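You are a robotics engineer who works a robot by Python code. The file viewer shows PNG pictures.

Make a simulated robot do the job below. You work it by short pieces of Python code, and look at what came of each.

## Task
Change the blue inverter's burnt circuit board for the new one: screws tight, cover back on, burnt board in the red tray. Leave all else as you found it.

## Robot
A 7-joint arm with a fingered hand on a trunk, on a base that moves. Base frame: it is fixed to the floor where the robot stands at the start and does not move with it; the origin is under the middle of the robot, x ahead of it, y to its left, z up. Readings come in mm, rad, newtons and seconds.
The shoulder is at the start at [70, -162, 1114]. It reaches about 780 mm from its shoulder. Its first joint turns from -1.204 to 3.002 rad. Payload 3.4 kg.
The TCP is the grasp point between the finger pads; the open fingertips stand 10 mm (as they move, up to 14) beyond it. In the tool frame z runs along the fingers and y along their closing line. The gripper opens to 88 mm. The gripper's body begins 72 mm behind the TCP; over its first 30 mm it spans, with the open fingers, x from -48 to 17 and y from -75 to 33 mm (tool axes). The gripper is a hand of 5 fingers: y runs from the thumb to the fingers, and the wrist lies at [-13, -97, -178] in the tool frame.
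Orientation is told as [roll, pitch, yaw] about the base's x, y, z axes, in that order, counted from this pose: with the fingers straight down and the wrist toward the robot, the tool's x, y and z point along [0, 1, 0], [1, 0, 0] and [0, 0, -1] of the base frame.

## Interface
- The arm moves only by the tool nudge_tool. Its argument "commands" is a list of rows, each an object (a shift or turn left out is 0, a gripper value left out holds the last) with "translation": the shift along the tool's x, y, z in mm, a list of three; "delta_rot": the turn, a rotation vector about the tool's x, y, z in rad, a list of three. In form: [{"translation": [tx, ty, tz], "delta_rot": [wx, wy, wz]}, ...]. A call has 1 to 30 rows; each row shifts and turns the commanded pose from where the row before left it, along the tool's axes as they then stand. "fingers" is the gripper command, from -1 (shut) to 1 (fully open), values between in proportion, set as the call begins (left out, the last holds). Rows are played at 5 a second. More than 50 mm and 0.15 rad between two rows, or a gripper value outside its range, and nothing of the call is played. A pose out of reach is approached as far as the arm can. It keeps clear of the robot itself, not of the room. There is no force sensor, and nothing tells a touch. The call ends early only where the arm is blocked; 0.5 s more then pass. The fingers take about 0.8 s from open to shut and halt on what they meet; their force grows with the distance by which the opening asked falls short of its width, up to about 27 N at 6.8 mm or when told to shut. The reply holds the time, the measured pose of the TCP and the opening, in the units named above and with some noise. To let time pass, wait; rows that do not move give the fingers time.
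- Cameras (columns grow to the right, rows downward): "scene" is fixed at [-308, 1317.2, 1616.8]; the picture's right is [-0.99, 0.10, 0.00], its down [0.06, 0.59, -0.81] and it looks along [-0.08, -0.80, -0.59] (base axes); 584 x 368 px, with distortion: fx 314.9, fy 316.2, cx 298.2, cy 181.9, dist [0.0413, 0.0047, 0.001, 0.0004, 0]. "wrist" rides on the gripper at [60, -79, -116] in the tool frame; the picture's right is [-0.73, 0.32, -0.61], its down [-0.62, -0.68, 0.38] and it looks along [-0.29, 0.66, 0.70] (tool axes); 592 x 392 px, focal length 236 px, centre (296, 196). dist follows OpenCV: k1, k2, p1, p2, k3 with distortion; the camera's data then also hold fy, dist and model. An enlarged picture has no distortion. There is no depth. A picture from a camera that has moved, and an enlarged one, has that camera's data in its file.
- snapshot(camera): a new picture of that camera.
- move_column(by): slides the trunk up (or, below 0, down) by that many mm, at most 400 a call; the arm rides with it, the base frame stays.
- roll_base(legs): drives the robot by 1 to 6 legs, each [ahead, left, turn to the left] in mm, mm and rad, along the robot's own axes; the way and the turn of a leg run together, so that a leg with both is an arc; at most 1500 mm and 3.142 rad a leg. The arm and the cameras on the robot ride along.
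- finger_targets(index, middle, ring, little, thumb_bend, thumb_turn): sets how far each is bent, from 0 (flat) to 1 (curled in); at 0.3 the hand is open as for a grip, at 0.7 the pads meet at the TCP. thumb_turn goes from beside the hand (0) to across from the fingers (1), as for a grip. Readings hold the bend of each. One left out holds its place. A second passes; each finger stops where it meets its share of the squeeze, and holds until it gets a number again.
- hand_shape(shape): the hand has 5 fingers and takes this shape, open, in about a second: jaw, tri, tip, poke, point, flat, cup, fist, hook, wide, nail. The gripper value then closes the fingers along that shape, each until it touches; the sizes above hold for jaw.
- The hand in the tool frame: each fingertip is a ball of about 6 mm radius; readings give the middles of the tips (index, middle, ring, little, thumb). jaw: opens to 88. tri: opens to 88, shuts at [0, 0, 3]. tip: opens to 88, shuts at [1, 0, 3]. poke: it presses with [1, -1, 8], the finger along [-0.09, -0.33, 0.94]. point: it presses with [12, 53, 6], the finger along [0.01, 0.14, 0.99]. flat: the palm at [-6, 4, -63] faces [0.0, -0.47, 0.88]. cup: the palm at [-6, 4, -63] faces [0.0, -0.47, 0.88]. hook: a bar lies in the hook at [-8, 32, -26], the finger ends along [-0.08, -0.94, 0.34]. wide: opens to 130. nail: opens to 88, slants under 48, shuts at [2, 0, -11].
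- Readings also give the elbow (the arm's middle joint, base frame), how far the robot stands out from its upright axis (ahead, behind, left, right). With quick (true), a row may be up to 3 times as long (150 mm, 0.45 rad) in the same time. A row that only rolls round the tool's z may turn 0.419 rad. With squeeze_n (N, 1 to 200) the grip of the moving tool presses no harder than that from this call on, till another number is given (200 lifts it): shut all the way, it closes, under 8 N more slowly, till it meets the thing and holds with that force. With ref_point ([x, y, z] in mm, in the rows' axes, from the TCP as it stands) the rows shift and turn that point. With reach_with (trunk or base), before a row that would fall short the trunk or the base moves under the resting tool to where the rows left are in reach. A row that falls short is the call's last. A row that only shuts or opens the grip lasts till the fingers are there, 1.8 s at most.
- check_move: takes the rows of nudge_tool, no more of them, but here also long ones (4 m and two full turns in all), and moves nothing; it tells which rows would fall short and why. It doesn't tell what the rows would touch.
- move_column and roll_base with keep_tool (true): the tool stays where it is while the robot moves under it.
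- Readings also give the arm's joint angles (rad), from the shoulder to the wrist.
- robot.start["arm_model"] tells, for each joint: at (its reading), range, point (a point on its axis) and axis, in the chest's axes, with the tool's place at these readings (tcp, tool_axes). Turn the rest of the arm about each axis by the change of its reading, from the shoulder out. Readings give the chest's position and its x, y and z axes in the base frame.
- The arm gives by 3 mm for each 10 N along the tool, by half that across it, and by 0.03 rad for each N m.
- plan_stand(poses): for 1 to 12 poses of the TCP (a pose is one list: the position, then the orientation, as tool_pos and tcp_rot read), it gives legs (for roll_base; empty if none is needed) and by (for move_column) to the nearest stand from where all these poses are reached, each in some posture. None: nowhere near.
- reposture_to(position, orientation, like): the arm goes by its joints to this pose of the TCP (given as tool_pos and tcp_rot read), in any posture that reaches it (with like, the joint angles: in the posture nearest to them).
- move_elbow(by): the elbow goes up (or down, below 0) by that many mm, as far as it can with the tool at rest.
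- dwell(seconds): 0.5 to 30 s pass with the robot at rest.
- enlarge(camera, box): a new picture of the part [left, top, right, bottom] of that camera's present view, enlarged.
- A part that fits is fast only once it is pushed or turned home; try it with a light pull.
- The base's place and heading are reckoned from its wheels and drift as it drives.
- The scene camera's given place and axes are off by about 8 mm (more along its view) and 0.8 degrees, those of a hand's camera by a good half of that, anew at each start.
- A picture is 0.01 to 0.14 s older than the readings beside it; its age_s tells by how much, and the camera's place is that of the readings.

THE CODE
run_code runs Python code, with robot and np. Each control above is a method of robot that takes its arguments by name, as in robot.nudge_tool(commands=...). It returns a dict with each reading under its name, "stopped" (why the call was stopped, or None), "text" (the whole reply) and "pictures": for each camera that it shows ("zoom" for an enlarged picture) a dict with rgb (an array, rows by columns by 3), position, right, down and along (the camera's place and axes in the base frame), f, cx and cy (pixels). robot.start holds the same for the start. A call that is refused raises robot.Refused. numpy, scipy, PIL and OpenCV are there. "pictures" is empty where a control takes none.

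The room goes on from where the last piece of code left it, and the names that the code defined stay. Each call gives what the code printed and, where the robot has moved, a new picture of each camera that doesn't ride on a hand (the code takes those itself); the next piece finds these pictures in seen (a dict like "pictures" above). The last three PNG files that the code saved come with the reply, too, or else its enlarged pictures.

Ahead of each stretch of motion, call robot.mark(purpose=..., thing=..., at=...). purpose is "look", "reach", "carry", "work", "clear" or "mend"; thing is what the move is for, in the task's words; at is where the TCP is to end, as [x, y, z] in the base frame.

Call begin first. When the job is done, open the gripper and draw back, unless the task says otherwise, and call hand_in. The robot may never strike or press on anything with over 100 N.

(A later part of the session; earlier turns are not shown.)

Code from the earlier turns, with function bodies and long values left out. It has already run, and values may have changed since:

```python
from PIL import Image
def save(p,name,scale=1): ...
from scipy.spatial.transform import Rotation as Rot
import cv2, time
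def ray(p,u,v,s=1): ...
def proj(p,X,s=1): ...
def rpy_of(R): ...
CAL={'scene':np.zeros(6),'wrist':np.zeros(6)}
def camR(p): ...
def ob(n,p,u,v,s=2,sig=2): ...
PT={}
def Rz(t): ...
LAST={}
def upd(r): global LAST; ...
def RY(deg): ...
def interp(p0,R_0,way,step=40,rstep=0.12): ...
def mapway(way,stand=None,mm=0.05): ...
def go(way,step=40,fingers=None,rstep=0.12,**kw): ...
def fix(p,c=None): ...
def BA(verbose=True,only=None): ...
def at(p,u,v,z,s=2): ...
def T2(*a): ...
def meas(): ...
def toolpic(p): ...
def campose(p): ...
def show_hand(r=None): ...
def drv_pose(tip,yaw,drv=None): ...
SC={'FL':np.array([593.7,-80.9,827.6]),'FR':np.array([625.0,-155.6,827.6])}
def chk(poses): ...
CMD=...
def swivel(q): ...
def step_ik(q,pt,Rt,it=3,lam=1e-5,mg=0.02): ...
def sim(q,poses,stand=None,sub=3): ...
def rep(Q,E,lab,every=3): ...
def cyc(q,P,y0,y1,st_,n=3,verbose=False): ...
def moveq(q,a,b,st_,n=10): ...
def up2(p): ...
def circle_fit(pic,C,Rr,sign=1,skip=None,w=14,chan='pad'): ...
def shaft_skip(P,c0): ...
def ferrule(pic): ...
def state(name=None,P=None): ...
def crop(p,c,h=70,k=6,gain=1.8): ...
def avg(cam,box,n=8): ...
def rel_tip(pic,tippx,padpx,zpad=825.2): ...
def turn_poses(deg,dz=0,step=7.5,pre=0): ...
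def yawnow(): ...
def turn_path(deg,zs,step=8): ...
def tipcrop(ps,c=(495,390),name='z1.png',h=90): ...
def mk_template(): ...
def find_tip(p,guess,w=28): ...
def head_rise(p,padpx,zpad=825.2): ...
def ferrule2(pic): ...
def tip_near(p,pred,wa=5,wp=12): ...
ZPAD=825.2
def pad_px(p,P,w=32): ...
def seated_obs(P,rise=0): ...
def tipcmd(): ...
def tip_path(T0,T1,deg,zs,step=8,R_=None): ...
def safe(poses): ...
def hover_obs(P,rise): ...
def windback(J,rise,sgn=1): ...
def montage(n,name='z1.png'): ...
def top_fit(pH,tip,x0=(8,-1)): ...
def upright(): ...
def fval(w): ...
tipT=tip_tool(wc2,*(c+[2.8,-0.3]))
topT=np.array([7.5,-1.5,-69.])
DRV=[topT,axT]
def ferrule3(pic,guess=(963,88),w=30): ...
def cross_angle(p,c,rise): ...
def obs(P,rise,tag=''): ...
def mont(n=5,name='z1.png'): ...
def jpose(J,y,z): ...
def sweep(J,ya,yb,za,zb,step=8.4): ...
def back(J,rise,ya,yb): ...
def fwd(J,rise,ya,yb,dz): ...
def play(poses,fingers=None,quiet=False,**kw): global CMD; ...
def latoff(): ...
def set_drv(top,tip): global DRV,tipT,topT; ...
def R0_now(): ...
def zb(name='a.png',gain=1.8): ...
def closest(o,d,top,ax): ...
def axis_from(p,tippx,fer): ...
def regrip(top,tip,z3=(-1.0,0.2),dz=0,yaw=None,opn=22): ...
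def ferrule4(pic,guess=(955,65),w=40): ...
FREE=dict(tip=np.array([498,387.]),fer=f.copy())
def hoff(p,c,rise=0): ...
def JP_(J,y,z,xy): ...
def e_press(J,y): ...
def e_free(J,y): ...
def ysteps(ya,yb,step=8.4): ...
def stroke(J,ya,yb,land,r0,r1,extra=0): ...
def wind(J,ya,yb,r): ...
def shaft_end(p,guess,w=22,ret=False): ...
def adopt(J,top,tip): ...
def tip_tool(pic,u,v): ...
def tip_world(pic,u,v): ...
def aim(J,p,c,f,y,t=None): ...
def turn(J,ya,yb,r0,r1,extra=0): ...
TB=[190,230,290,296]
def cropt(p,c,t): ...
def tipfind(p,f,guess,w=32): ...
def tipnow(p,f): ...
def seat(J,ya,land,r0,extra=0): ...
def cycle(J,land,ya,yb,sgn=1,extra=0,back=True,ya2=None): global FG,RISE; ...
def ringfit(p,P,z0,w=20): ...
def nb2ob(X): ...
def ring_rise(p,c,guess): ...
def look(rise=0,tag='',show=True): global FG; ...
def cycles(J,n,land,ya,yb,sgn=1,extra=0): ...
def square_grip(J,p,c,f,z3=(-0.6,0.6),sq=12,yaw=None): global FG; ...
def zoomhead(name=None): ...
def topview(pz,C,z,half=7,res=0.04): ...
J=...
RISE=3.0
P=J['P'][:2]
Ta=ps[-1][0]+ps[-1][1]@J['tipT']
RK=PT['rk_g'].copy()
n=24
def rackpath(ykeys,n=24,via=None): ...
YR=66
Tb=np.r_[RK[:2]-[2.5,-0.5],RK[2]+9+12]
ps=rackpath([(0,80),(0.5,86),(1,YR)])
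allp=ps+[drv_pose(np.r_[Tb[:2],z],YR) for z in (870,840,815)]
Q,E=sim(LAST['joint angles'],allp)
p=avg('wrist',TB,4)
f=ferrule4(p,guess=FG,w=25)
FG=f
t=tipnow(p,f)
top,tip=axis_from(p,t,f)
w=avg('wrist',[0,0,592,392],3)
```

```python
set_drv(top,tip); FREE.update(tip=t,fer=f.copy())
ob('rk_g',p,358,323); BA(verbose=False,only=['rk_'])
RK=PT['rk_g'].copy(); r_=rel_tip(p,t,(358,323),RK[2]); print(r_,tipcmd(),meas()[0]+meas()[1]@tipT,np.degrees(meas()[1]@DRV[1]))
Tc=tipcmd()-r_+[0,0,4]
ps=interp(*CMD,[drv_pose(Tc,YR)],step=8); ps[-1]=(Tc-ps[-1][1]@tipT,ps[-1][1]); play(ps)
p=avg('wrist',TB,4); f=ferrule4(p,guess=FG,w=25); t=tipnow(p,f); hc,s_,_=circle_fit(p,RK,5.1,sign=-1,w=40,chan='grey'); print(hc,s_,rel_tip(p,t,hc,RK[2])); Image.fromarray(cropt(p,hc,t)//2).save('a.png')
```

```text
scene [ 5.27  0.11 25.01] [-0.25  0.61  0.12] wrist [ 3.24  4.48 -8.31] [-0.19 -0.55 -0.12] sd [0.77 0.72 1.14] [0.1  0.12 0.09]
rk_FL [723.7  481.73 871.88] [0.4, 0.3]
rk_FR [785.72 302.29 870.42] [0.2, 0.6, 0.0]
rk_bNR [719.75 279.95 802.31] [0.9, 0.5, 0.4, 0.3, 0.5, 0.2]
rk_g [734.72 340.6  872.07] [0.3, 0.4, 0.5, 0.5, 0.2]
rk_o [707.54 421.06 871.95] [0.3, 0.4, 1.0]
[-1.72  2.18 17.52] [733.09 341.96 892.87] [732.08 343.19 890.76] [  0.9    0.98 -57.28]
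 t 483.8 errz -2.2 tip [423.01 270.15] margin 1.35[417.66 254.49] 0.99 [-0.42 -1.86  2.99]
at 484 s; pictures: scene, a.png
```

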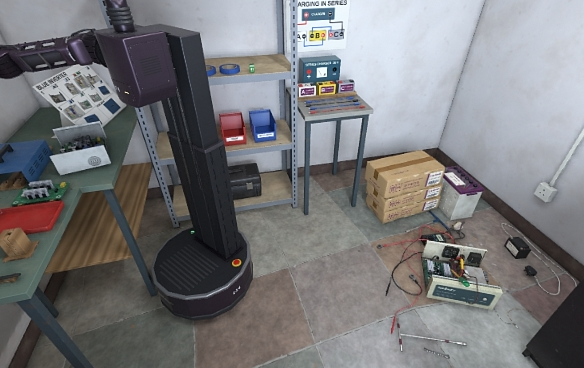

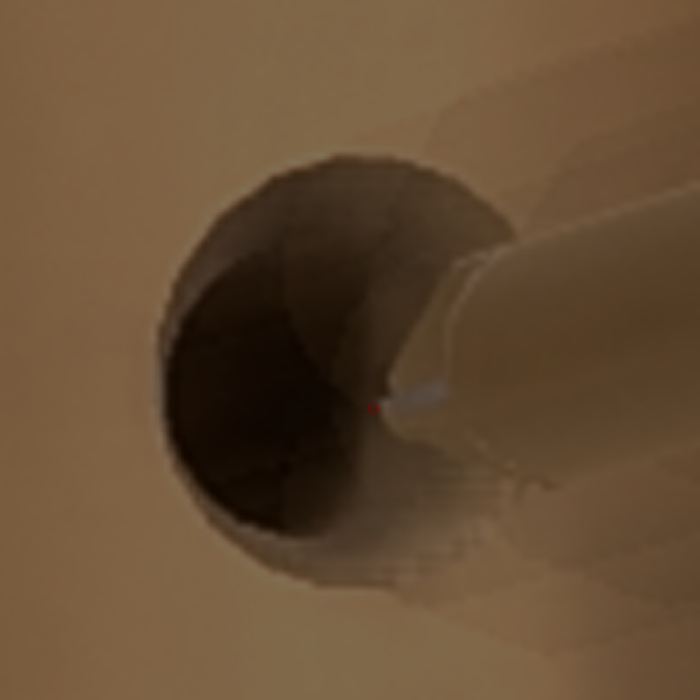

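```python
go([(CMD[0]+[0.3,1.3,-2],CMD[1]),(CMD[0]+[0.3,1.3,-13],CMD[1],4)])
p=avg('wrist',TB,4); f=ferrule4(p,guess=FG,w=25); print(f,FG,meas()[0]+meas()[1]@tipT); save(p,'a.png',2)
```

```text
t 485.0 errz -2.5[1017.92   86.39] [1017.42   86.89] [733.02 340.74 863.91]
at 485 s; pictures: scene, a.png
```

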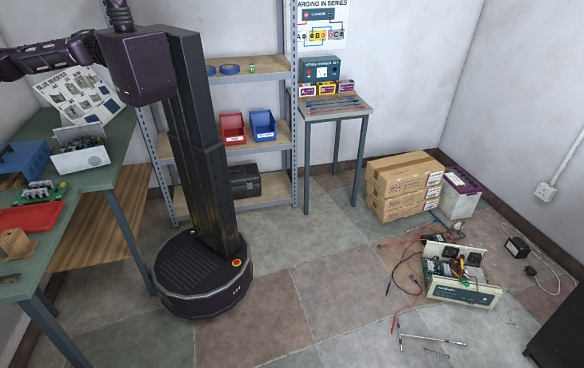

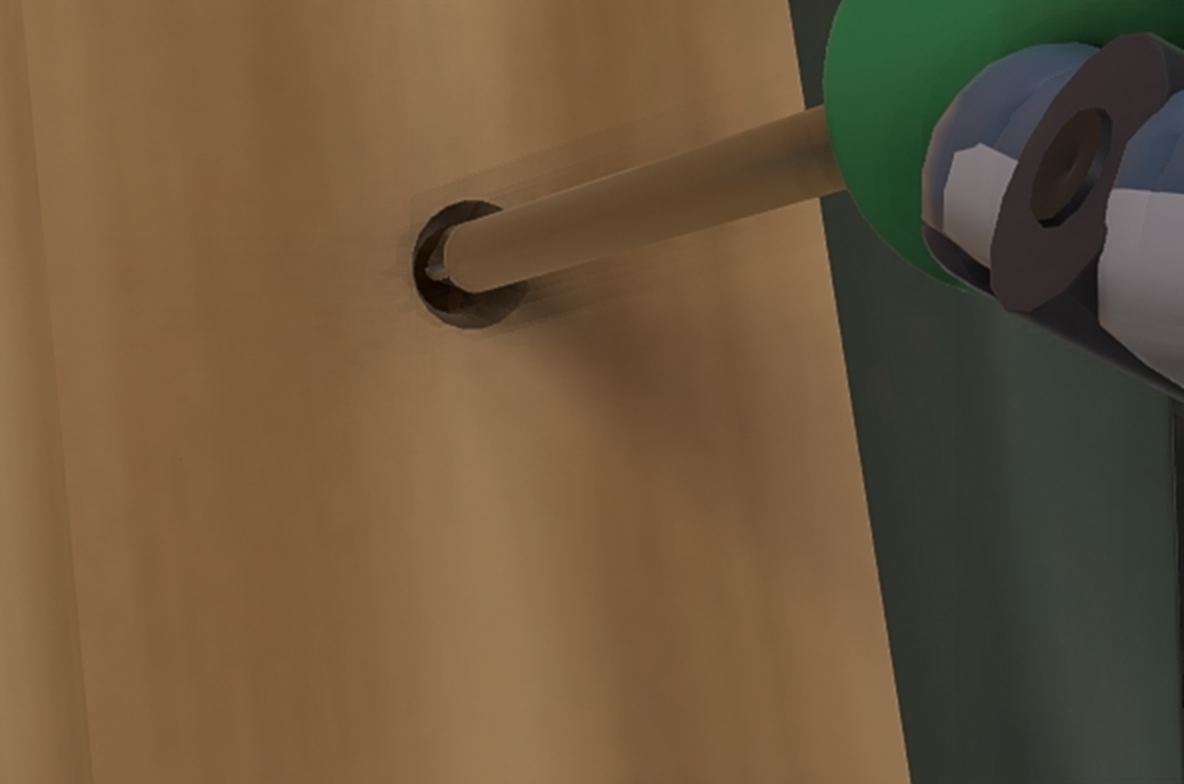

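```python
go([(CMD[0]+[0,0,-14],CMD[1])],step=7)
e1=(meas()[0]-CMD[0])[2]
if e1<0.5:
    go([(CMD[0]+[0,0,-20],CMD[1])],step=7); e1=(meas()[0]-CMD[0])[2]
if e1<0.5:
    go([(CMD[0]+[0,0,-19],CMD[1])],step=6.5)
print(meas()[0]+meas()[1]@tipT, LAST['joint angles']); show_hand()
w=avg('wrist',[0,0,592,392],3); save(w,'b.png',2)
```

```text
t 485.7 errz -3.0 t 486.8 errz -3.5 t 487.6 errz -3.9[733.62 344.02 809.52] [1.271, 0.667, -1.754, 0.775, -1.306, 0.564, 2.754]
 bend [0.66, 0.65, 0.68, 0.67, 0.61, 1.0] tips [[4.0, 11.9, 2.7], [-10.5, 12.9, 2.2], [-23.5, 9.2, -0.5], [-35.8, 9.9, -9.9], [3.5, -13.9, 1.5]] w 16.5
at 488 s; pictures: scene, b.png
```

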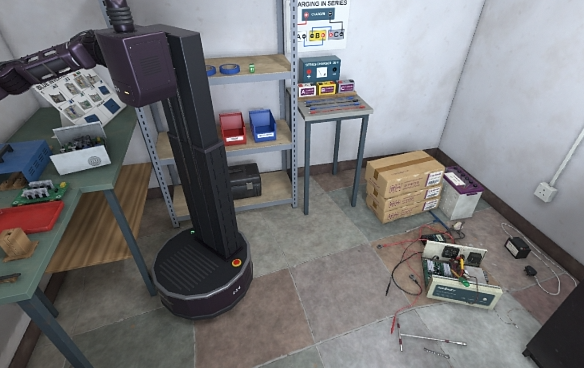

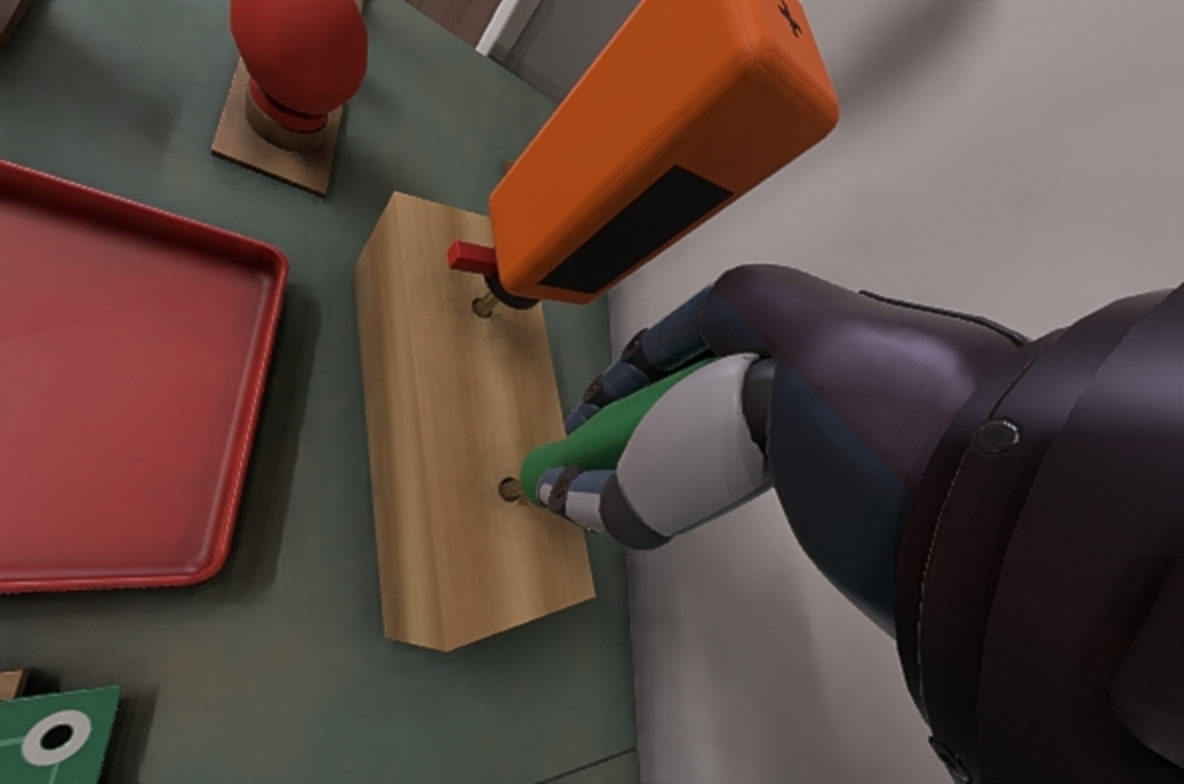

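```python
RACK_CMD=[CMD[0].copy(),CMD[1].copy()]; RACK_MEAS=meas(); RACK_Q=LAST['joint angles']; RACK_DRV=(topT.copy(),tipT.copy())
robot.mark(purpose='clear',thing='green screwdriver',at=[float(x) for x in CMD[0]+[0,0,95]])
p0=(CMD[0].copy(),CMD[1].copy())
play([p0,p0],fingers=fval(56),squeeze_n=200)
go([(CMD[0]+[0,0,30],CMD[1],12),(CMD[0]+[0,0,95],CMD[1],25)])
w=avg('wrist',[0,0,592,392],3); save(w,'b.png',2); show_hand(); print(LAST['joint angles'],CMD[0])
RACK_UP=w
for yF in (0,22.5,45):
    way=[(np.array([690,180,1020.]),RY(86)),(np.array([615,-30,975.]),RY(70)),(np.r_[SC['FL'][:2],900],RY(yF)),(np.r_[SC['FL'][:2],833],RY(yF),10)]
    ps=interp(*CMD,way,step=35,rstep=0.13); Q,E=sim(LAST['joint angles'],ps); print(yF,len(ps),'maxE %.1f'%E.max(),'maxdq %.2f'%abs(np.diff(Q,axis=0)).max(),Q[-8],Q[-1]); chk(ps)
```

```text
t 489.0 errz -3.7 t 490.6 errz -3.7 bend [0.45, 0.45, 0.44, 0.44, 0.47, 0.99] tips [[4.3, 33.7, 3.2], [-9.5, 34.5, 3.1], [-23.0, 33.4, 0.2], [-36.1, 36.0, -10.3], [-0.1, -35.6, 1.9]] w 53.4
[1.504, 0.794, -1.826, 1.04, -1.428, 0.696, 2.979] [ 732.1   340.66 1027.28]
0 29 maxE 0.0 maxdq 0.29 [ 0.33  1.72 -1.51  1.97 -0.12 -0.71  2.4 ] [ 0.3   1.52 -1.55  1.76 -0.23 -0.71  2.51]
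every row is in reach
22.5 26 maxE 0.0 maxdq 0.17 [ 0.79  1.76 -1.94  1.87 -0.52 -0.4   2.36] [ 0.78  1.54 -2.11  1.66 -0.77 -0.51  2.72]
every row is in reach
45 23 maxE 2.3 maxdq 1.04 [ 1.5   1.89 -2.42  1.72 -0.6   0.06  1.95] [ 1.17  1.51 -2.55  1.51  1.58  0.45  0.06]
every row is in reach
at 491 s; pictures: scene, b.png
```

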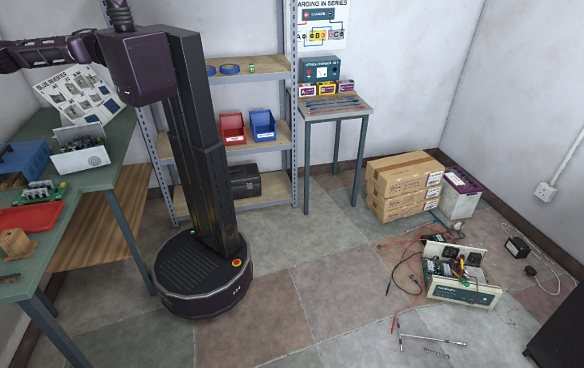

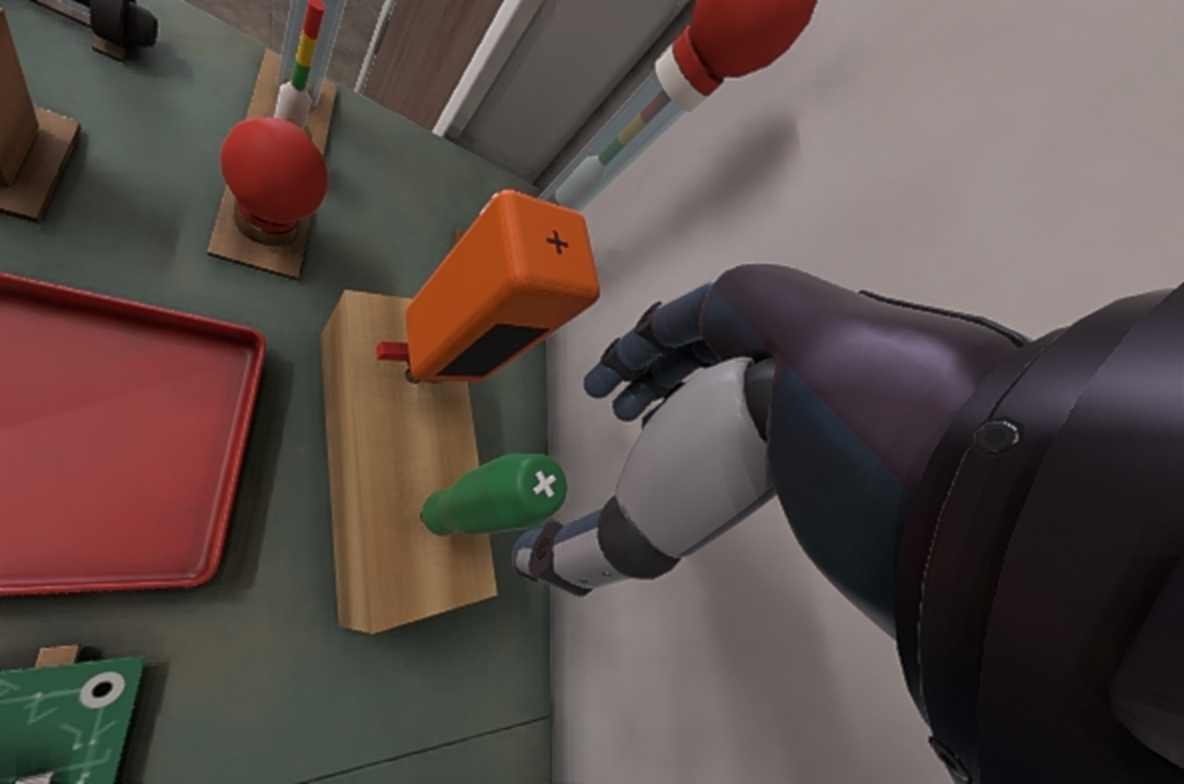

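```python
yF=12
way=[(np.array([690,180,1020.]),RY(86)),(np.array([612,-30,985.]),RY(66)),(np.r_[SC['FL'][:2]-[2,0],935],RY(yF))]
ps=interp(*CMD,way,step=40,rstep=0.13); safe(ps)
robot.mark(purpose='reach',thing='far left screw',at=[float(x) for x in np.r_[SC['FL'][:2],832]])
play(ps,fingers=fval(70))
r=upd(robot.hand_shape(shape='tip')); print(r['text'])
s=avg('scene',[15,90,105,148],8); save(s,'b.png',2)
w=avg('wrist',[0,0,592,392],3); save(w,'a.png',2)
```

```text
t 494.9 errz -7.9time_s: 495.8
tool_pos: [589.9, -81.7, 927.1]
tcp_rot: [0.006, -0.008, 0.222]
width: 82.4
shape: tip
bend: [0.31, 0.92, 0.92, 0.93, 0.34, 0.97]
fingertips: [[-0.6, 48.7, 2.1], [-6.9, -2.7, -38.1], [-21.5, -5.6, -42.6], [-30.8, -7.6, -47.3], [0.4, -50.3, 1.4]]
joint angles: [0.337, 1.829, -1.534, 1.998, -0.363, -0.546, 2.442]
elbow: [440.4, -196.7, 1350.7]
trunk travel left (down, up): [-787.0, 153.0]
robot x, y, heading: [64.1, 90.1, 0.804]
stands out: [289.0, 261.0, 261.0, 551.0]
chest position: [70.1, 89.5, 1301.6]
chest axes: [[0.6954, 0.7186, 0.0004], [-0.7186, 0.6954, 0.0026], [0.0016, -0.0021, 1.0]]
at 496 s; pictures: scene, b.png, a.png
```

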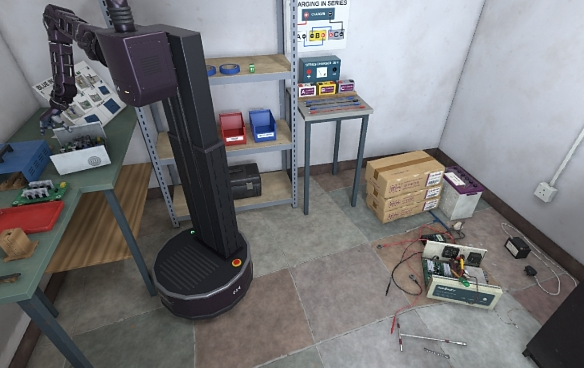

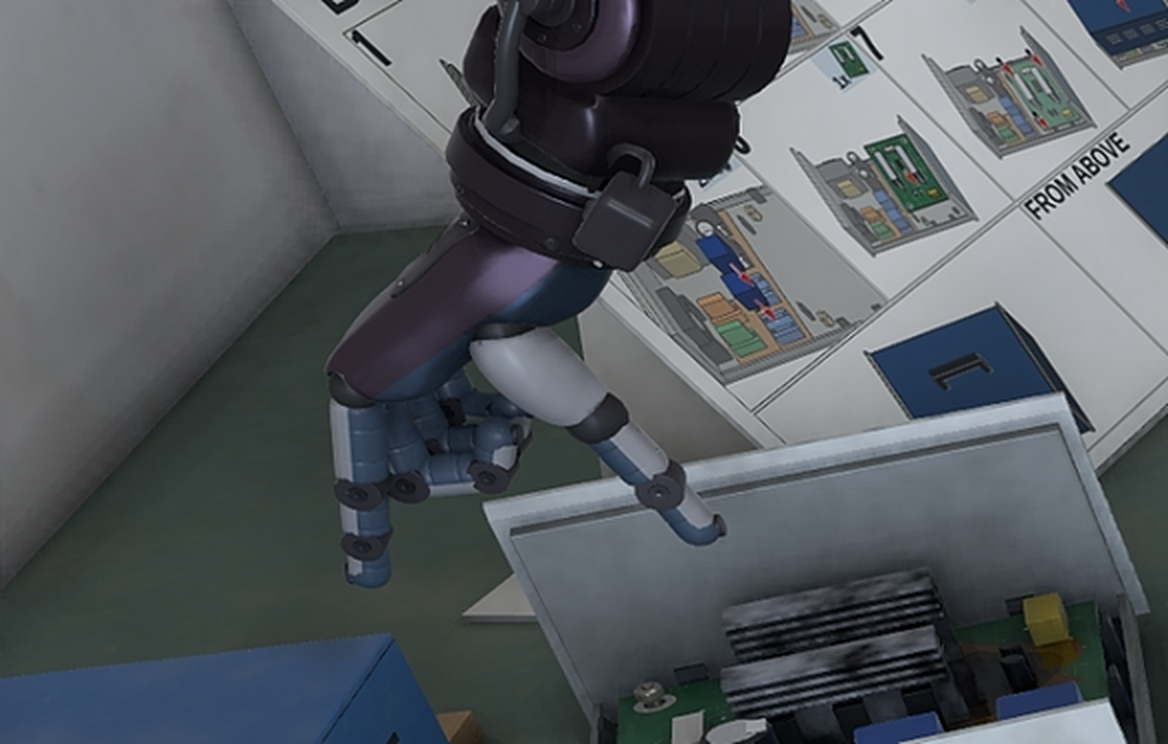

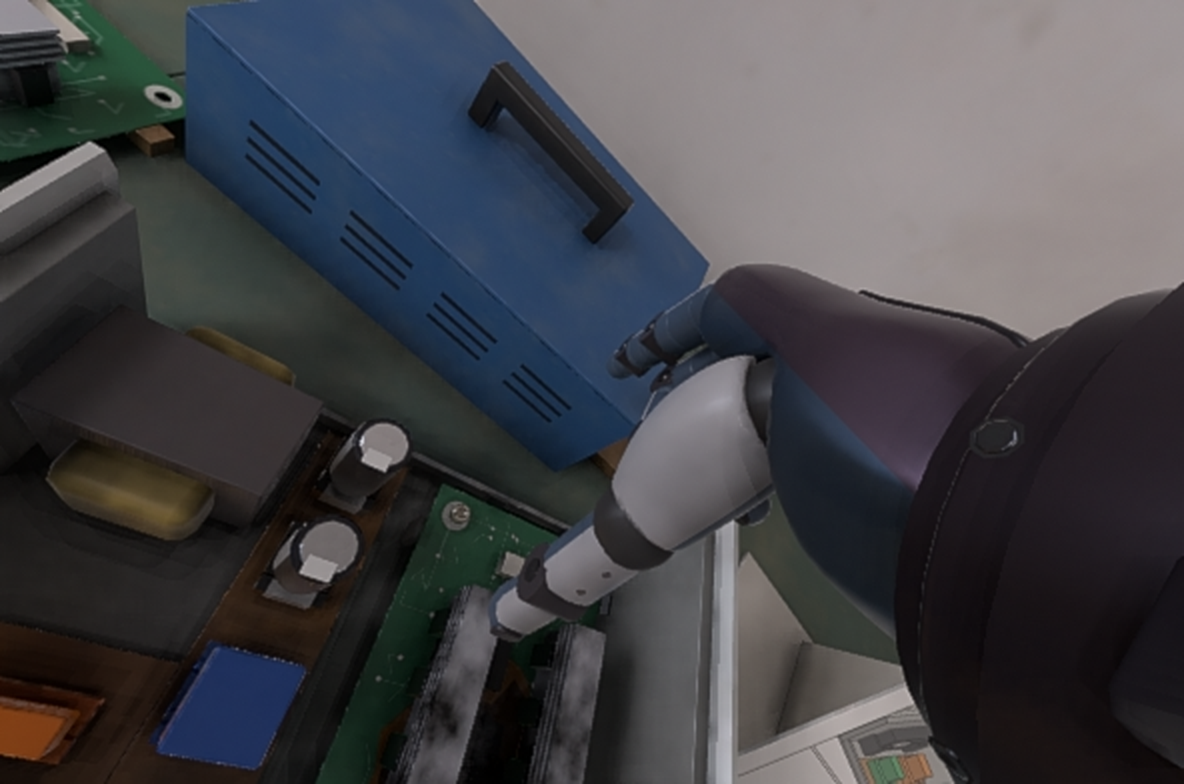

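```python
sH=s; wFL=w; pm,Rm_=meas()
def tool_at(pic,u,v,x):
    o,d=ray(fix(pic),u,v,2); o=Rm_.T@(o-pm); d=Rm_.T@d; return o+d*(x-o[0])/d[0]
for n,(u,v,x) in dict(iM=(350,388,8),iP=(355,494,10),iD=(363,546,8),iT=(368,570,0),mP=(410,487,-2),mD=(489,478,0),mT=(498,437,-7),tB=(500,335,8),tM=(598,418,4),tI=(660,490,7),tT=(700,527,0)).items(): print(n,tool_at(sH,u,v,x))
print(CAL['scene'])
sC=avg('scene',[45,115,115,160],8); save(sC,'b.png',2)
pA=avg('wrist',[130,190,310,309],5); save(pA,'a.png',2)
pB=avg('wrist',[240,240,420,359],5); save(pB,'c.png',2)
```

```text
iM [  8.    27.16 -67.71]
iP [ 10.    39.42 -31.71]
iD [  8.    45.22 -12.2 ]
iT [ 0.   50.42  0.03]
mP [ -2.    28.04 -26.83]
mD [  0.     4.06 -27.44]
mT [ -7.    -1.37 -38.69]
tB [  8.   -20.78 -79.92]
tM [  4.   -35.94 -45.63]
tI [  7.   -45.24 -18.58]
tT [  0.   -49.54  -0.36]
[ 5.27  0.11 25.01 -0.    0.01  0.  ]
at 496 s; pictures: b.png, a.png, c.png
```

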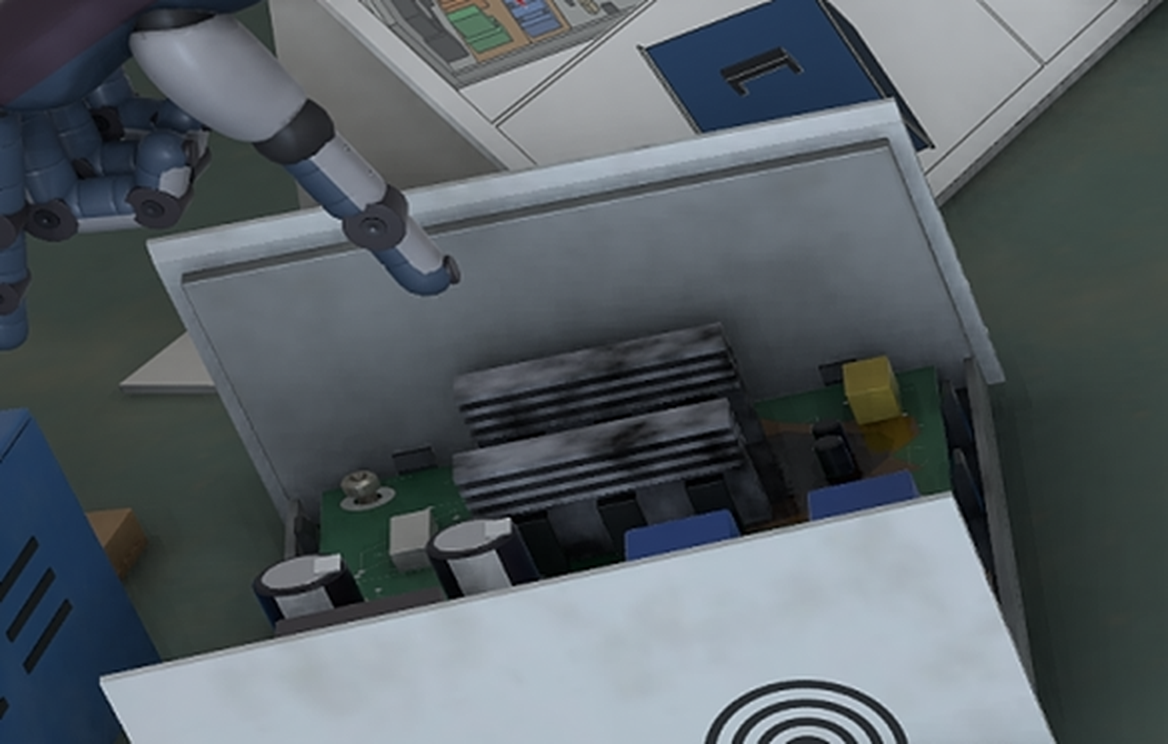

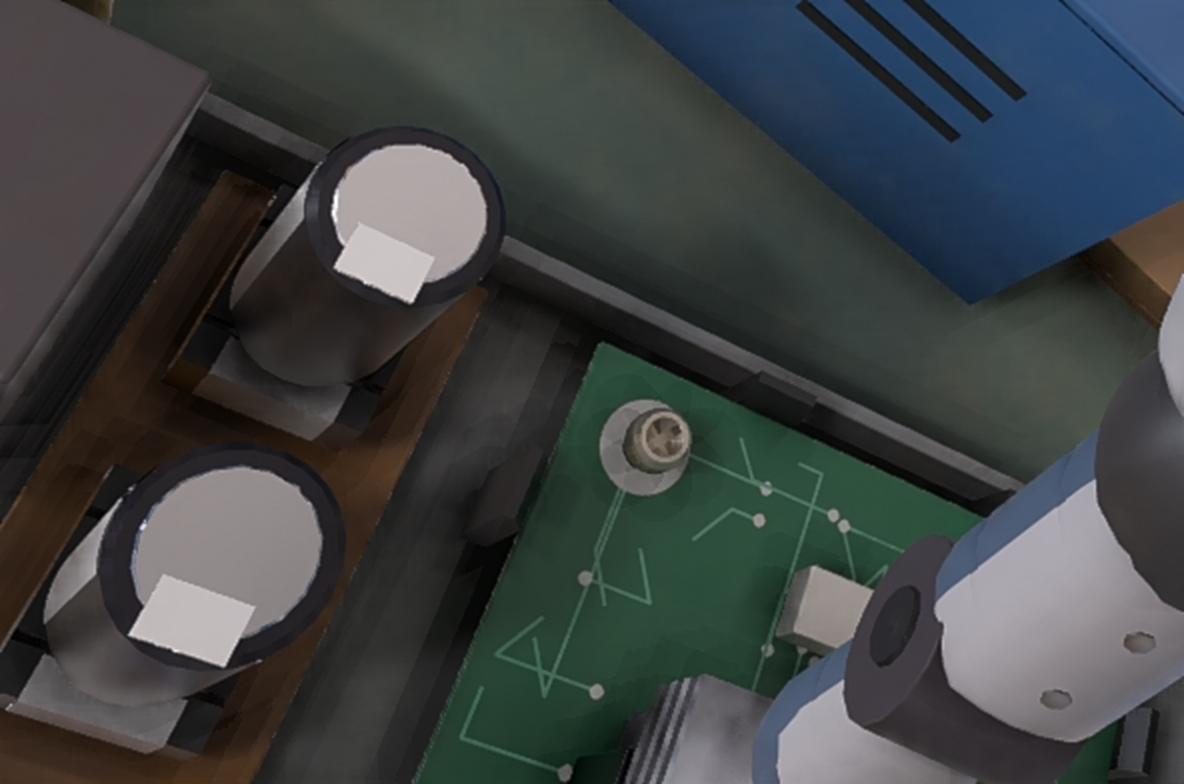

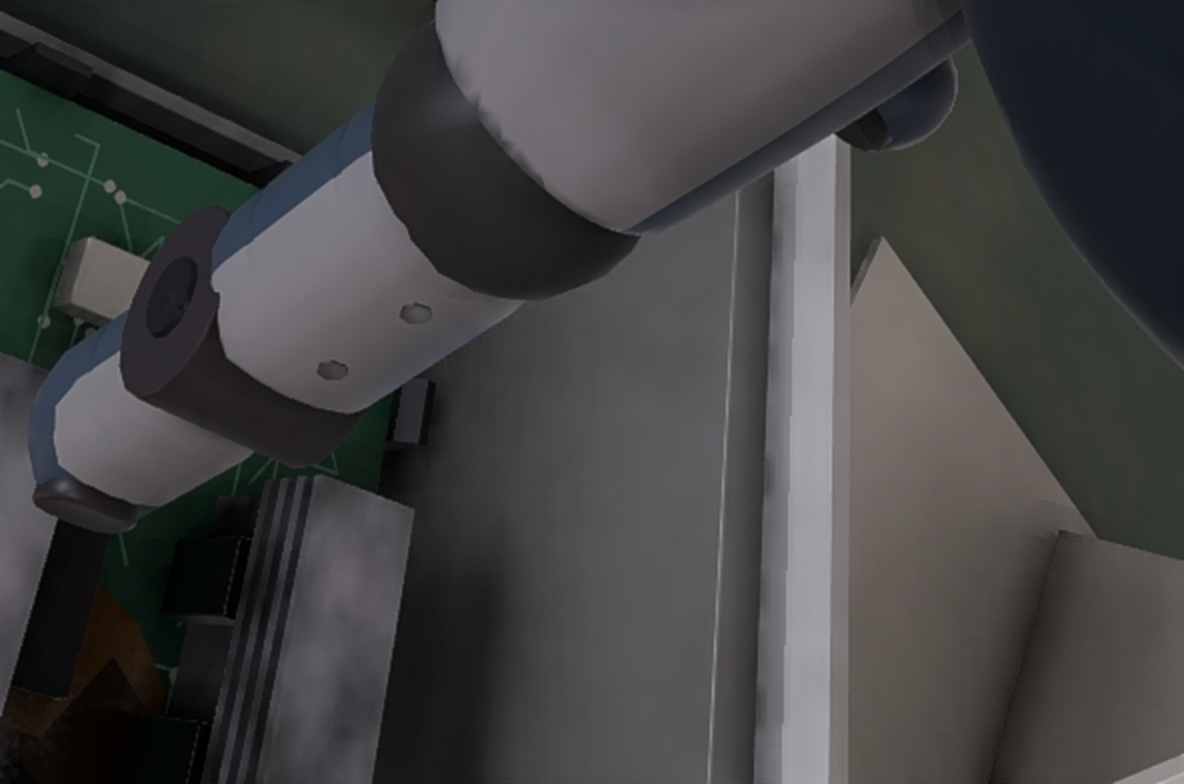

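```python
CA=np.radians(22.6); EA=np.array([np.cos(CA),np.sin(CA),0]); EB=np.array([np.sin(CA),-np.cos(CA),0]); O_=np.r_[SC['FL'][:2],0]
def cf(X): X=np.array(X,float)-O_; return np.stack([X@EA,X@EB,X[...,2]],-1)     # case frame: far, right, z
def wf(a,b,z): return O_+EA*a+EB*b+[0,0,z]
for n,a,b in [('cap1',(pA,408,212),(sC,301,574)),('cap2',(pA,222,556),(sC,474,539)),('hs1FL',(pA,703,677),(sC,455,478)),('connFL',(pA,815,567),(sC,390,538)),('hs2FL',(pB,313,476),(sC,457,397)),('hs2FR',(pB,414,510),(sC,455,377)),('tabR',(pB,434,381),(sC,393,452))]:
    X,e=T2(a,b); print(n,cf(X),e)
print('FR',cf(SC['FR']),'NL',cf(SC['NL']),'panel far top',cf(PT['case_tR']),'cFR',cf(PT['ob_cFR']))
# panel edges from the hand camera, at heights from the scene camera
def on_b(pic,u,v,b):
    o,d=ray(fix(pic),u,v,2); t_=(b-(o-O_)@EB)/(d@EB); return cf(o+d*t_)
for b in (98,100,104,107): print(b,on_b(sC,182,283,b),on_b(sC,885,150,b),on_b(sC,147,240,b))
for z in (890,893,896,901): print(z,[np.round(cf(at(pB,u,v,z))[1],1) for u,v in [(726,500),(763,500),(790,500),(836,500)]])
print('relay',T2((wFL,210,645),(sC,625,533)),cf(T2((wFL,305,665),(sC,625,533))[0]))
```

```text
cap1 [ -1.05 -49.17 868.21] [0.4, 0.4]
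cap2 [-41.29 -48.99 867.5 ] [0.3, 0.3]
hs1FL [-34.16   6.46 860.58] [0.2, 0.2]
connFL [ -9.9   26.33 837.92] [0.3, 0.3]
hs2FL [-34.71  55.96 861.99] [0.5, 0.5]
hs2FR [-33.46  74.91 859.69] [0.3, 0.3]
tabR [ -7.48  95.76 831.8 ] [0.4, 0.4]
FR [  0.31  81.51 829.3 ] NL [-137.07    0.49  829.3 ] panel far top [ 27.85 115.37 900.11] cFR [ 12.21  93.32 824.89]
98 [ 21.51  98.   893.14] [-156.33   98.    892.4 ] [ 24.51  98.   907.4 ]
100 [ 21.9  100.   892.32] [-156.15  100.    891.58] [ 24.9  100.   906.59]
104 [ 22.66 104.   890.67] [-155.8   104.    889.93] [ 25.67 104.   904.98]
107 [ 23.24 107.   889.43] [-155.53  107.    888.69] [ 26.25 107.   903.77]
890 [np.float64(103.1), np.float64(110.3), np.float64(115.8), np.float64(125.4)]
893 [np.float64(99.9), np.float64(107.0), np.float64(112.3), np.float64(121.7)]
896 [np.float64(96.7), np.float64(103.6), np.float64(108.8), np.float64(118.1)]
901 [np.float64(91.3), np.float64(98.0), np.float64(103.0), np.float64(112.0)]
relay (array([498.01, -50.08, 866.86]), [1.8, 1.8]) [-72.64 -36.89 854.17]
at 496 s; pictures: none, as the robot has not moved
```

```python
def caps(A,B,ra,rb,n=5): return [np.r_[np.array(A)+(np.array(B)-np.array(A))*k,ra+(rb-ra)*k] for k in np.linspace(0,1,n)]
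def hand_tip(w=22):
    h=w/2+6.5; S=[]
    S+=caps((5,26,-66),(4,21+h*0.35,-30),9,7.5)+caps((4,21+h*0.35,-30),(2,8+h*0.75,-10),7.5,7)+caps((2,8+h*0.75,-10),(1,h,2),7,6)[:-2]
    S+=caps((0,-22,-78),(0,-15-h*0.42,-43),14,10)+caps((0,-15-h*0.42,-43),(0,-7-h*0.76,-17),9,8)+caps((0,-7-h*0.76,-17),(0,-h,2),7.5,6)[:-2]
    for M,P_,D,T in [((-9,27,-63),(-8,28,-26),(-7,4,-26),(-7,-3,-38)),((-23,26,-65),(-22,26,-29),(-22,2,-29),(-21.5,-5.6,-42.6)),((-38,23,-70),(-35,21,-38),(-32,0,-37),(-31,-7.6,-47))]:
        S+=caps(M,P_,9,8)+caps(P_,D,8,8)+caps(D,T,7.5,6.5,3)
    for x in (4,-8,-22,-35): S+=caps((x,20,-72),(x,-40,-103),13,16,6)
    S+=caps((-13,-55,-128),(-13,-97,-178),42,45,4)
    S+=[np.r_[60+3,-79-7,-116-7,24]]+caps((50,-85,-130),(20,-75,-140),12,12,3)
    return np.array(S)
def boxd(Q,lo,hi): return np.linalg.norm(np.maximum(np.maximum(np.array(lo)-Q,Q-np.array(hi)),0),axis=1)
CASEB=dict(panel=((-157,99.5,800),(23,108,893)),panelo=((-164,107,800),(29,116,901)),lpanel=((-164,-160,800),(29,-143,902)),hs1=((-104,2,825),(-34,22,861)),hs2=((-104,55,825),(-34,76,861)),conn=((-31,26,825),(-9,37,838)),
   relay1=((-102,-68,810),(-72,-36,862)),relay2=((-150,-68,810),(-112,-36,862)),cap1=((-12,-60,810),(10,-38,868)),cap2=((-52,-60,810),(-30,-38,868)),trafo=((-55,-140,810),(8,-78,880)),
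   board=((-150,-12,800),(12,94,825.2)),yel=((-141,68,825),(-125,88,843)),tabL=((-27,-17,810),(-13,-12.5,832)),tabL2=((-124,-17,810),(-110,-12.5,832)),tabR=((-20,94,810),(-7,99,832)),tabF=((12.5,12,810),(17,25,832)),tabF2=((12.5,56,810),(17,70,832)),tabN=((-154,12,810),(-149,25,832)))
def clearance(p_,R_,S,extra=True):
    W=p_+S[:,:3]@R_.T; Q=cf(W); out={k:(boxd(Q,*b)-S[:,3]).min() for k,b in CASEB.items()}
    cp=np.array([743.9,32.1,0]); Qc=(W-cp)@Rz(np.radians(9.2)); out['cover']=(boxd(Qc,(-94.2,-128.5,800),(94.2,128.5,882))-S[:,3]).min(); out['handle']=(boxd(Qc,(-9,-50,880),(9,50,915))-S[:,3]).min()
    out['bench']=(W[:,2]-S[:,3]).min()-800; out['sheet']=(np.maximum((W-[716.6,-270.4,1065])@np.array([-0.86,0.1,0.5]),W[:,1]+258-0.08*(568-W[:,0]))-S[:,3]).min()
    return sorted([(round(float(v),1),k) for k,v in out.items()])
def pinch_R(yaw,lean=0): return RY(yaw)@Rot.from_rotvec([0,-np.radians(lean),0]).as_matrix()     # lean>0: the wrist goes toward the tool's +x
PIN=np.array([0.5,0,3.])
def pinch_pose(X,yaw,lean=0): R_=pinch_R(yaw,lean); return np.array(X,float)-R_@PIN,R_
print(pinch_R(22.5,30)@[0,0,-1])
S=hand_tip(22)
for nm,X in [('FL',np.r_[SC['FL'][:2],831.7]),('FR',np.r_[SC['FR'][:2],831.7]),('NL',np.r_[SC['NL'][:2],831.7])]+[(k,np.r_[PT[k][:2],819]) for k in ('sh1','sh2','sh3')]:
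    print(nm)
    for lean in ((0,) if nm in('FL','sh2','sh3') else (0,10) if nm in('NL','sh1') else (25,30,35,40)):
        print(' lean',lean,[(y,*[c_ for c_ in clearance(*pinch_pose(X,y,lean),S) if c_[1] not in('board','bench')][0]) for y in (-60,-45,-30,-15,0,12,22,35,50,70)])
```

```text
[-0.19  0.46  0.87]
FL
 lean 0 [(-60, 2.8, 'hs1'), (-45, 1.4, 'tabF'), (-30, 0.2, 'tabF'), (-15, 0.3, 'tabF'), (0, 2.3, 'tabF'), (12, 5.3, 'tabF'), (22, 4.8, 'hs1'), (35, 5.3, 'hs1'), (50, 7.2, 'hs1'), (70, 5.7, 'conn')]
FR
 lean 25 [(-60, -8.8, 'panel'), (-45, -8.5, 'panel'), (-30, -8.5, 'panel'), (-15, -8.2, 'panel'), (0, -8.2, 'panel'), (12, -8.0, 'panel'), (22, -5.1, 'panel'), (35, -2.3, 'panel'), (50, -1.2, 'panel'), (70, -0.5, 'tabF2')]
 lean 30 [(-60, -8.5, 'panel'), (-45, -8.5, 'panel'), (-30, -8.2, 'panel'), (-15, -8.2, 'panel'), (0, -7.5, 'panel'), (12, -3.9, 'panel'), (22, -0.5, 'panel'), (35, -0.3, 'tabF2'), (50, -1.2, 'tabF2'), (70, -0.7, 'tabF2')]
 lean 35 [(-60, -8.5, 'panel'), (-45, -8.5, 'panel'), (-30, -8.2, 'panel'), (-15, -7.2, 'panel'), (0, -3.2, 'panel'), (12, 0.7, 'panel'), (22, 2.3, 'tabF2'), (35, -0.9, 'tabF2'), (50, -3.0, 'hs2'), (70, -1.0, 'tabF2')]
 lean 40 [(-60, -18.0, 'cover'), (-45, -18.0, 'cover'), (-30, -8.0, 'panel'), (-15, -14.2, 'trafo'), (0, -13.0, 'trafo'), (12, -4.4, 'trafo'), (22, 1.8, 'tabF2'), (35, -1.4, 'tabF2'), (50, -5.1, 'hs2'), (70, -3.8, 'hs2')]
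NL
 lean 0 [(-60, 7.1, 'relay2'), (-45, 8.7, 'relay2'), (-30, 6.8, 'hs1'), (-15, 2.6, 'hs1'), (0, 0.1, 'hs1'), (12, -0.9, 'hs1'), (22, -2.8, 'hs1'), (35, -4.1, 'hs1'), (50, -5.3, 'hs1'), (70, -3.9, 'hs1')]
 lean 10 [(-60, 6.3, 'relay2'), (-45, 6.5, 'relay2'), (-30, 2.2, 'hs1'), (-15, -1.0, 'hs1'), (0, -2.3, 'hs1'), (12, -1.8, 'hs1'), (22, -2.8, 'hs1'), (35, -1.4, 'hs1'), (50, -1.4, 'hs1'), (70, 0.1, 'tabL2')]
sh1
 lean 0 [(-60, -11.5, 'cover'), (-45, -11.3, 'cover'), (-30, -7.4, 'cover'), (-15, -2.4, 'cover'), (0, 3.2, 'cover'), (12, 4.0, 'cover'), (22, -0.4, 'cover'), (35, -5.7, 'cover'), (50, -8.6, 'cover'), (70, -8.8, 'cover')]
 lean 10 [(-60, -12.0, 'cover'), (-45, -12.0, 'cover'), (-30, -12.0, 'cover'), (-15, -12.0, 'cover'), (0, -7.7, 'cover'), (12, -6.3, 'cover'), (22, -8.6, 'cover'), (35, -8.6, 'cover'), (50, -8.8, 'cover'), (70, -8.8, 'cover')]
sh2
 lean 0 [(-60, 9.6, 'cover'), (-45, 9.3, 'handle'), (-30, 16.5, 'cover'), (-15, 21.5, 'cover'), (0, 27.1, 'cover'), (12, 26.6, 'cover'), (22, 23.4, 'cover'), (35, 18.0, 'sheet'), (50, 3.3, 'sheet'), (70, -7.0, 'sheet')]
sh3
 lean 0 [(-60, 11.2, 'panelo'), (-45, 9.2, 'panelo'), (-30, 9.6, 'panelo'), (-15, 7.7, 'panelo'), (0, 7.6, 'panelo'), (12, 10.3, 'panelo'), (22, 3.4, 'sheet'), (35, -13.4, 'sheet'), (50, -28.1, 'sheet'), (70, -38.3, 'sheet')]
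at 496 s; pictures: none, as the robot has not moved
```

```python
X=np.r_[SC['FL'][:2],831.7]; Pm,Rp=pinch_pose(X,12)
err=meas()[0]-CMD[0]; print(err)
go([(Pm-err*[1,1,1]+[0,0,30],Rp,25),(Pm-err+[0,0,15],Rp,8)],fingers=fval(22),squeeze_n=6); show_hand()
PB=[205,165,345,258]
p=avg('wrist',PB,4); save(p,'a.png',2); print(meas()[0]-CMD[0],LAST['joint angles'])
```

```text
[-0.23 -1.62 -7.9 ]
 t 498.1 errz -7.1 bend [0.6, 0.93, 0.95, 0.96, 0.6, 1.0] tips [[-0.6, 16.6, 2.8], [-6.5, -2.9, -39.8], [-21.4, -5.8, -46.9], [-31.0, -7.1, -52.0], [-0.2, -17.2, 2.1]] w 22.2
[ 1.54 -0.26 -7.1 ] [0.332, 1.587, -1.606, 1.768, -0.482, -0.586, 2.555]
at 498 s; pictures: scene, a.png
```

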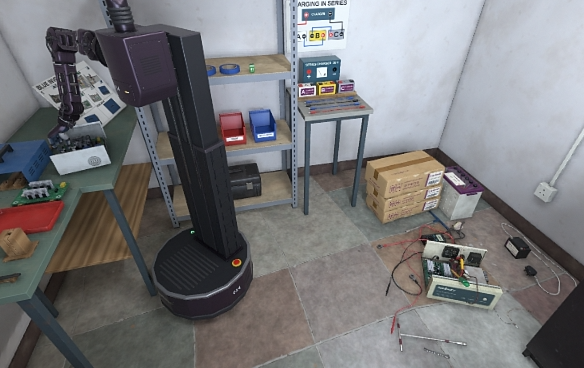

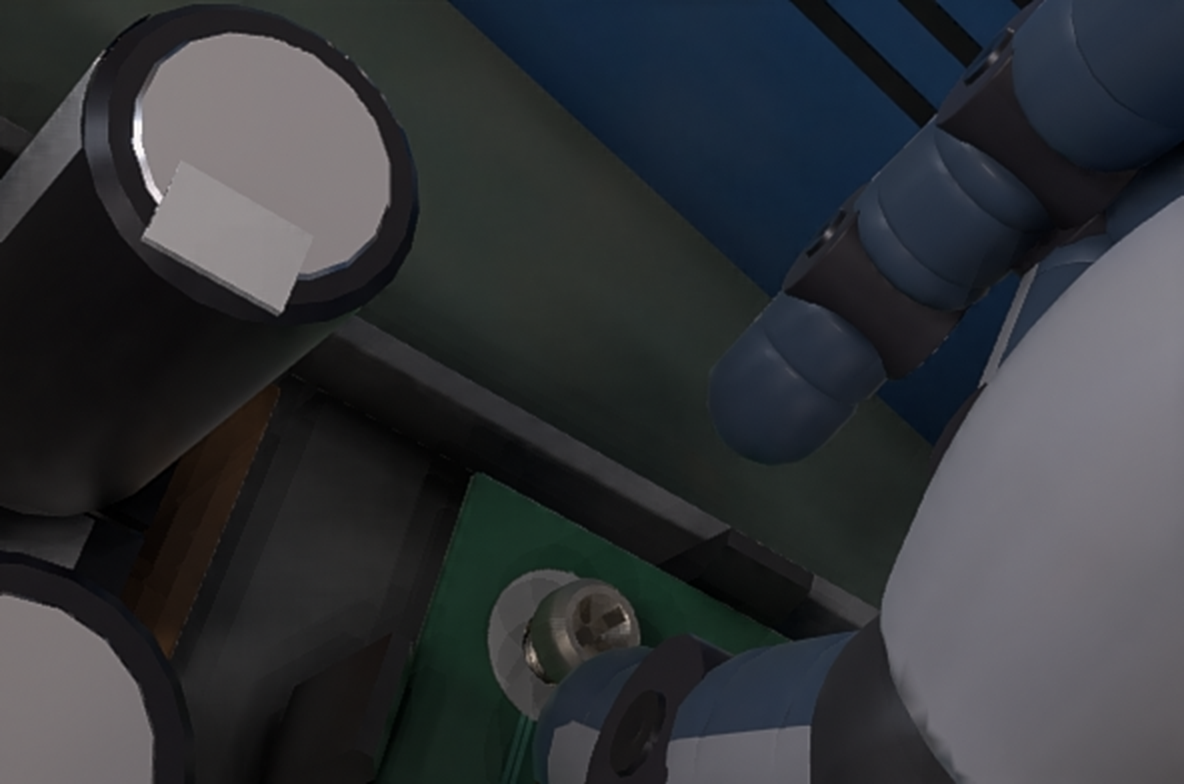

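```python
PB=[215,180,345,266]; p=avg('wrist',PB,5); tp_=toolpic(p)
ft=np.array(LAST['fingertips'])
def drawc(pic,tp_,balls,name,extra=(),gain=1.6):
    im=np.ascontiguousarray(np.clip(up2(pic)*gain,0,255).astype(np.uint8))
    for B,r0 in balls:
        c0=np.array(tp_['position']); d=(B-c0)/np.linalg.norm(B-c0); a=np.cross(d,[0,0,1.]); a/=np.linalg.norm(a); b=np.cross(d,a)
        for t_ in np.linspace(0,2*np.pi,48): x,y=proj(tp_,B+r0*(a*np.cos(t_)+b*np.sin(t_)),2); cv2.circle(im,(int(round(x)),int(round(y))),1,(255,255,0),-1)
    for x,y in extra: cv2.circle(im,(int(round(x)),int(round(y))),1,(255,0,255),-1)
    Image.fromarray(im).save(name)
ring=lambda pic,C,r0,n=40:[proj(pic,np.array(C)+r0*np.array([np.cos(t_),np.sin(t_),0]),2) for t_ in np.linspace(0,2*np.pi,n)]
drawc(p,tp_,[(ft[0],6),(ft[4],6)],'a.png',ring(fix(p),np.r_[SC['FL'][:2],832.2],3.6)+ring(fix(p),np.r_[SC['FL'][:2],ZPAD],7))
print(meas()[0],campose(p)[0])
```

```text
[594.  -79.2 850.5] [596.48 -79.46 849.11]
at 498 s; pictures: a.png
```

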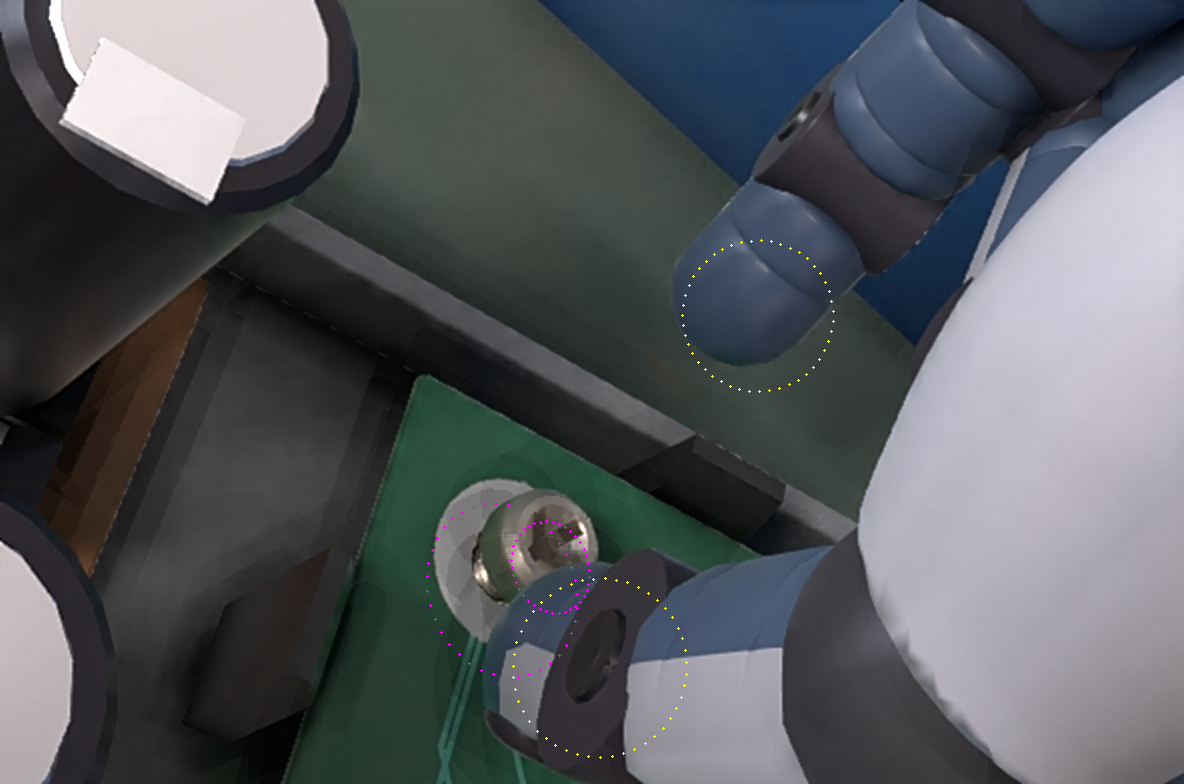

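```python
def tool_z(tp_,u,v,z): o,d=ray(tp_,u,v,2); return o+d*(z-o[2])/d[2]
I_=tool_z(tp_,741,298,2.8); T_=tool_z(tp_,572,660,2.1); print(I_,T_,(I_+T_)/2)
for z in (16.9,17.6,18.3): print(z,tool_z(tp_,553,538,z))
# height from the known board points: pad centre and corner, and capacitor top
from scipy.optimize import least_squares
def campos_fit(pic,pairs,sig_t=0.003):
    f_=fix(pic); M=camR(f_); pos=np.array(f_['position'])
    def res(x):
        q=dict(f_); Mx=Rot.from_rotvec(x[3:]).as_matrix()@M; q.update(position=pos+x[:3],right=Mx[:,0],down=Mx[:,1],along=Mx[:,2])
        return np.r_[np.concatenate([(proj(q,X,2)-np.array(px))/s_ for X,px,s_ in pairs]),x[:3]/1.2,x[3:]/sig_t]
    s=least_squares(res,np.zeros(6)); q=dict(f_); Mx=Rot.from_rotvec(s.x[3:]).as_matrix()@M; q.update(position=pos+s.x[:3],right=Mx[:,0],down=Mx[:,1],along=Mx[:,2]); print('shift',s.x[:3],np.degrees(s.x[3:]),'res',s.fun[:-6]); return q
print(camR(p)[:,0],p['right'])
```

```text
[ 1.35 16.9   2.8 ] [  1.91 -18.06   2.1 ] [ 1.63 -0.58  2.45]
16.9 [ 1.15 -2.38 16.9 ]
17.6 [ 0.87 -1.96 17.6 ]
18.3 [ 0.59 -1.53 18.3 ]
[ 0.47 -0.64  0.61] [ 0.47 -0.64  0.61]
at 498 s; pictures: none, as the robot has not moved
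```

```python
go([(CMD[0]+CMD[1]@[-0.7,-1.4,8],CMD[1],8),(CMD[0]+CMD[1]@[-0.7,-1.4,15.3],CMD[1],4)])
p=avg('wrist',PB,5); tp_=toolpic(p); ft=np.array(LAST['fingertips']); print(ft[[0,4]],meas()[0],campose(p)[0])
drawc(p,tp_,[(np.array([1.35,16.9,2.8]),5.5),(np.array([1.9,-18,2.1]),6)],'a.png',ring(tp_,[1.6,-0.6,2.3],3.6))
```

```text
t 499.4 errz -5.2[[ -0.6  16.6   2.8]
 [  0.3 -18.8   3.7]] [593.7 -81.5 837.1] [595.34 -81.16 836.39]
at 499 s; pictures: scene, a.png
```

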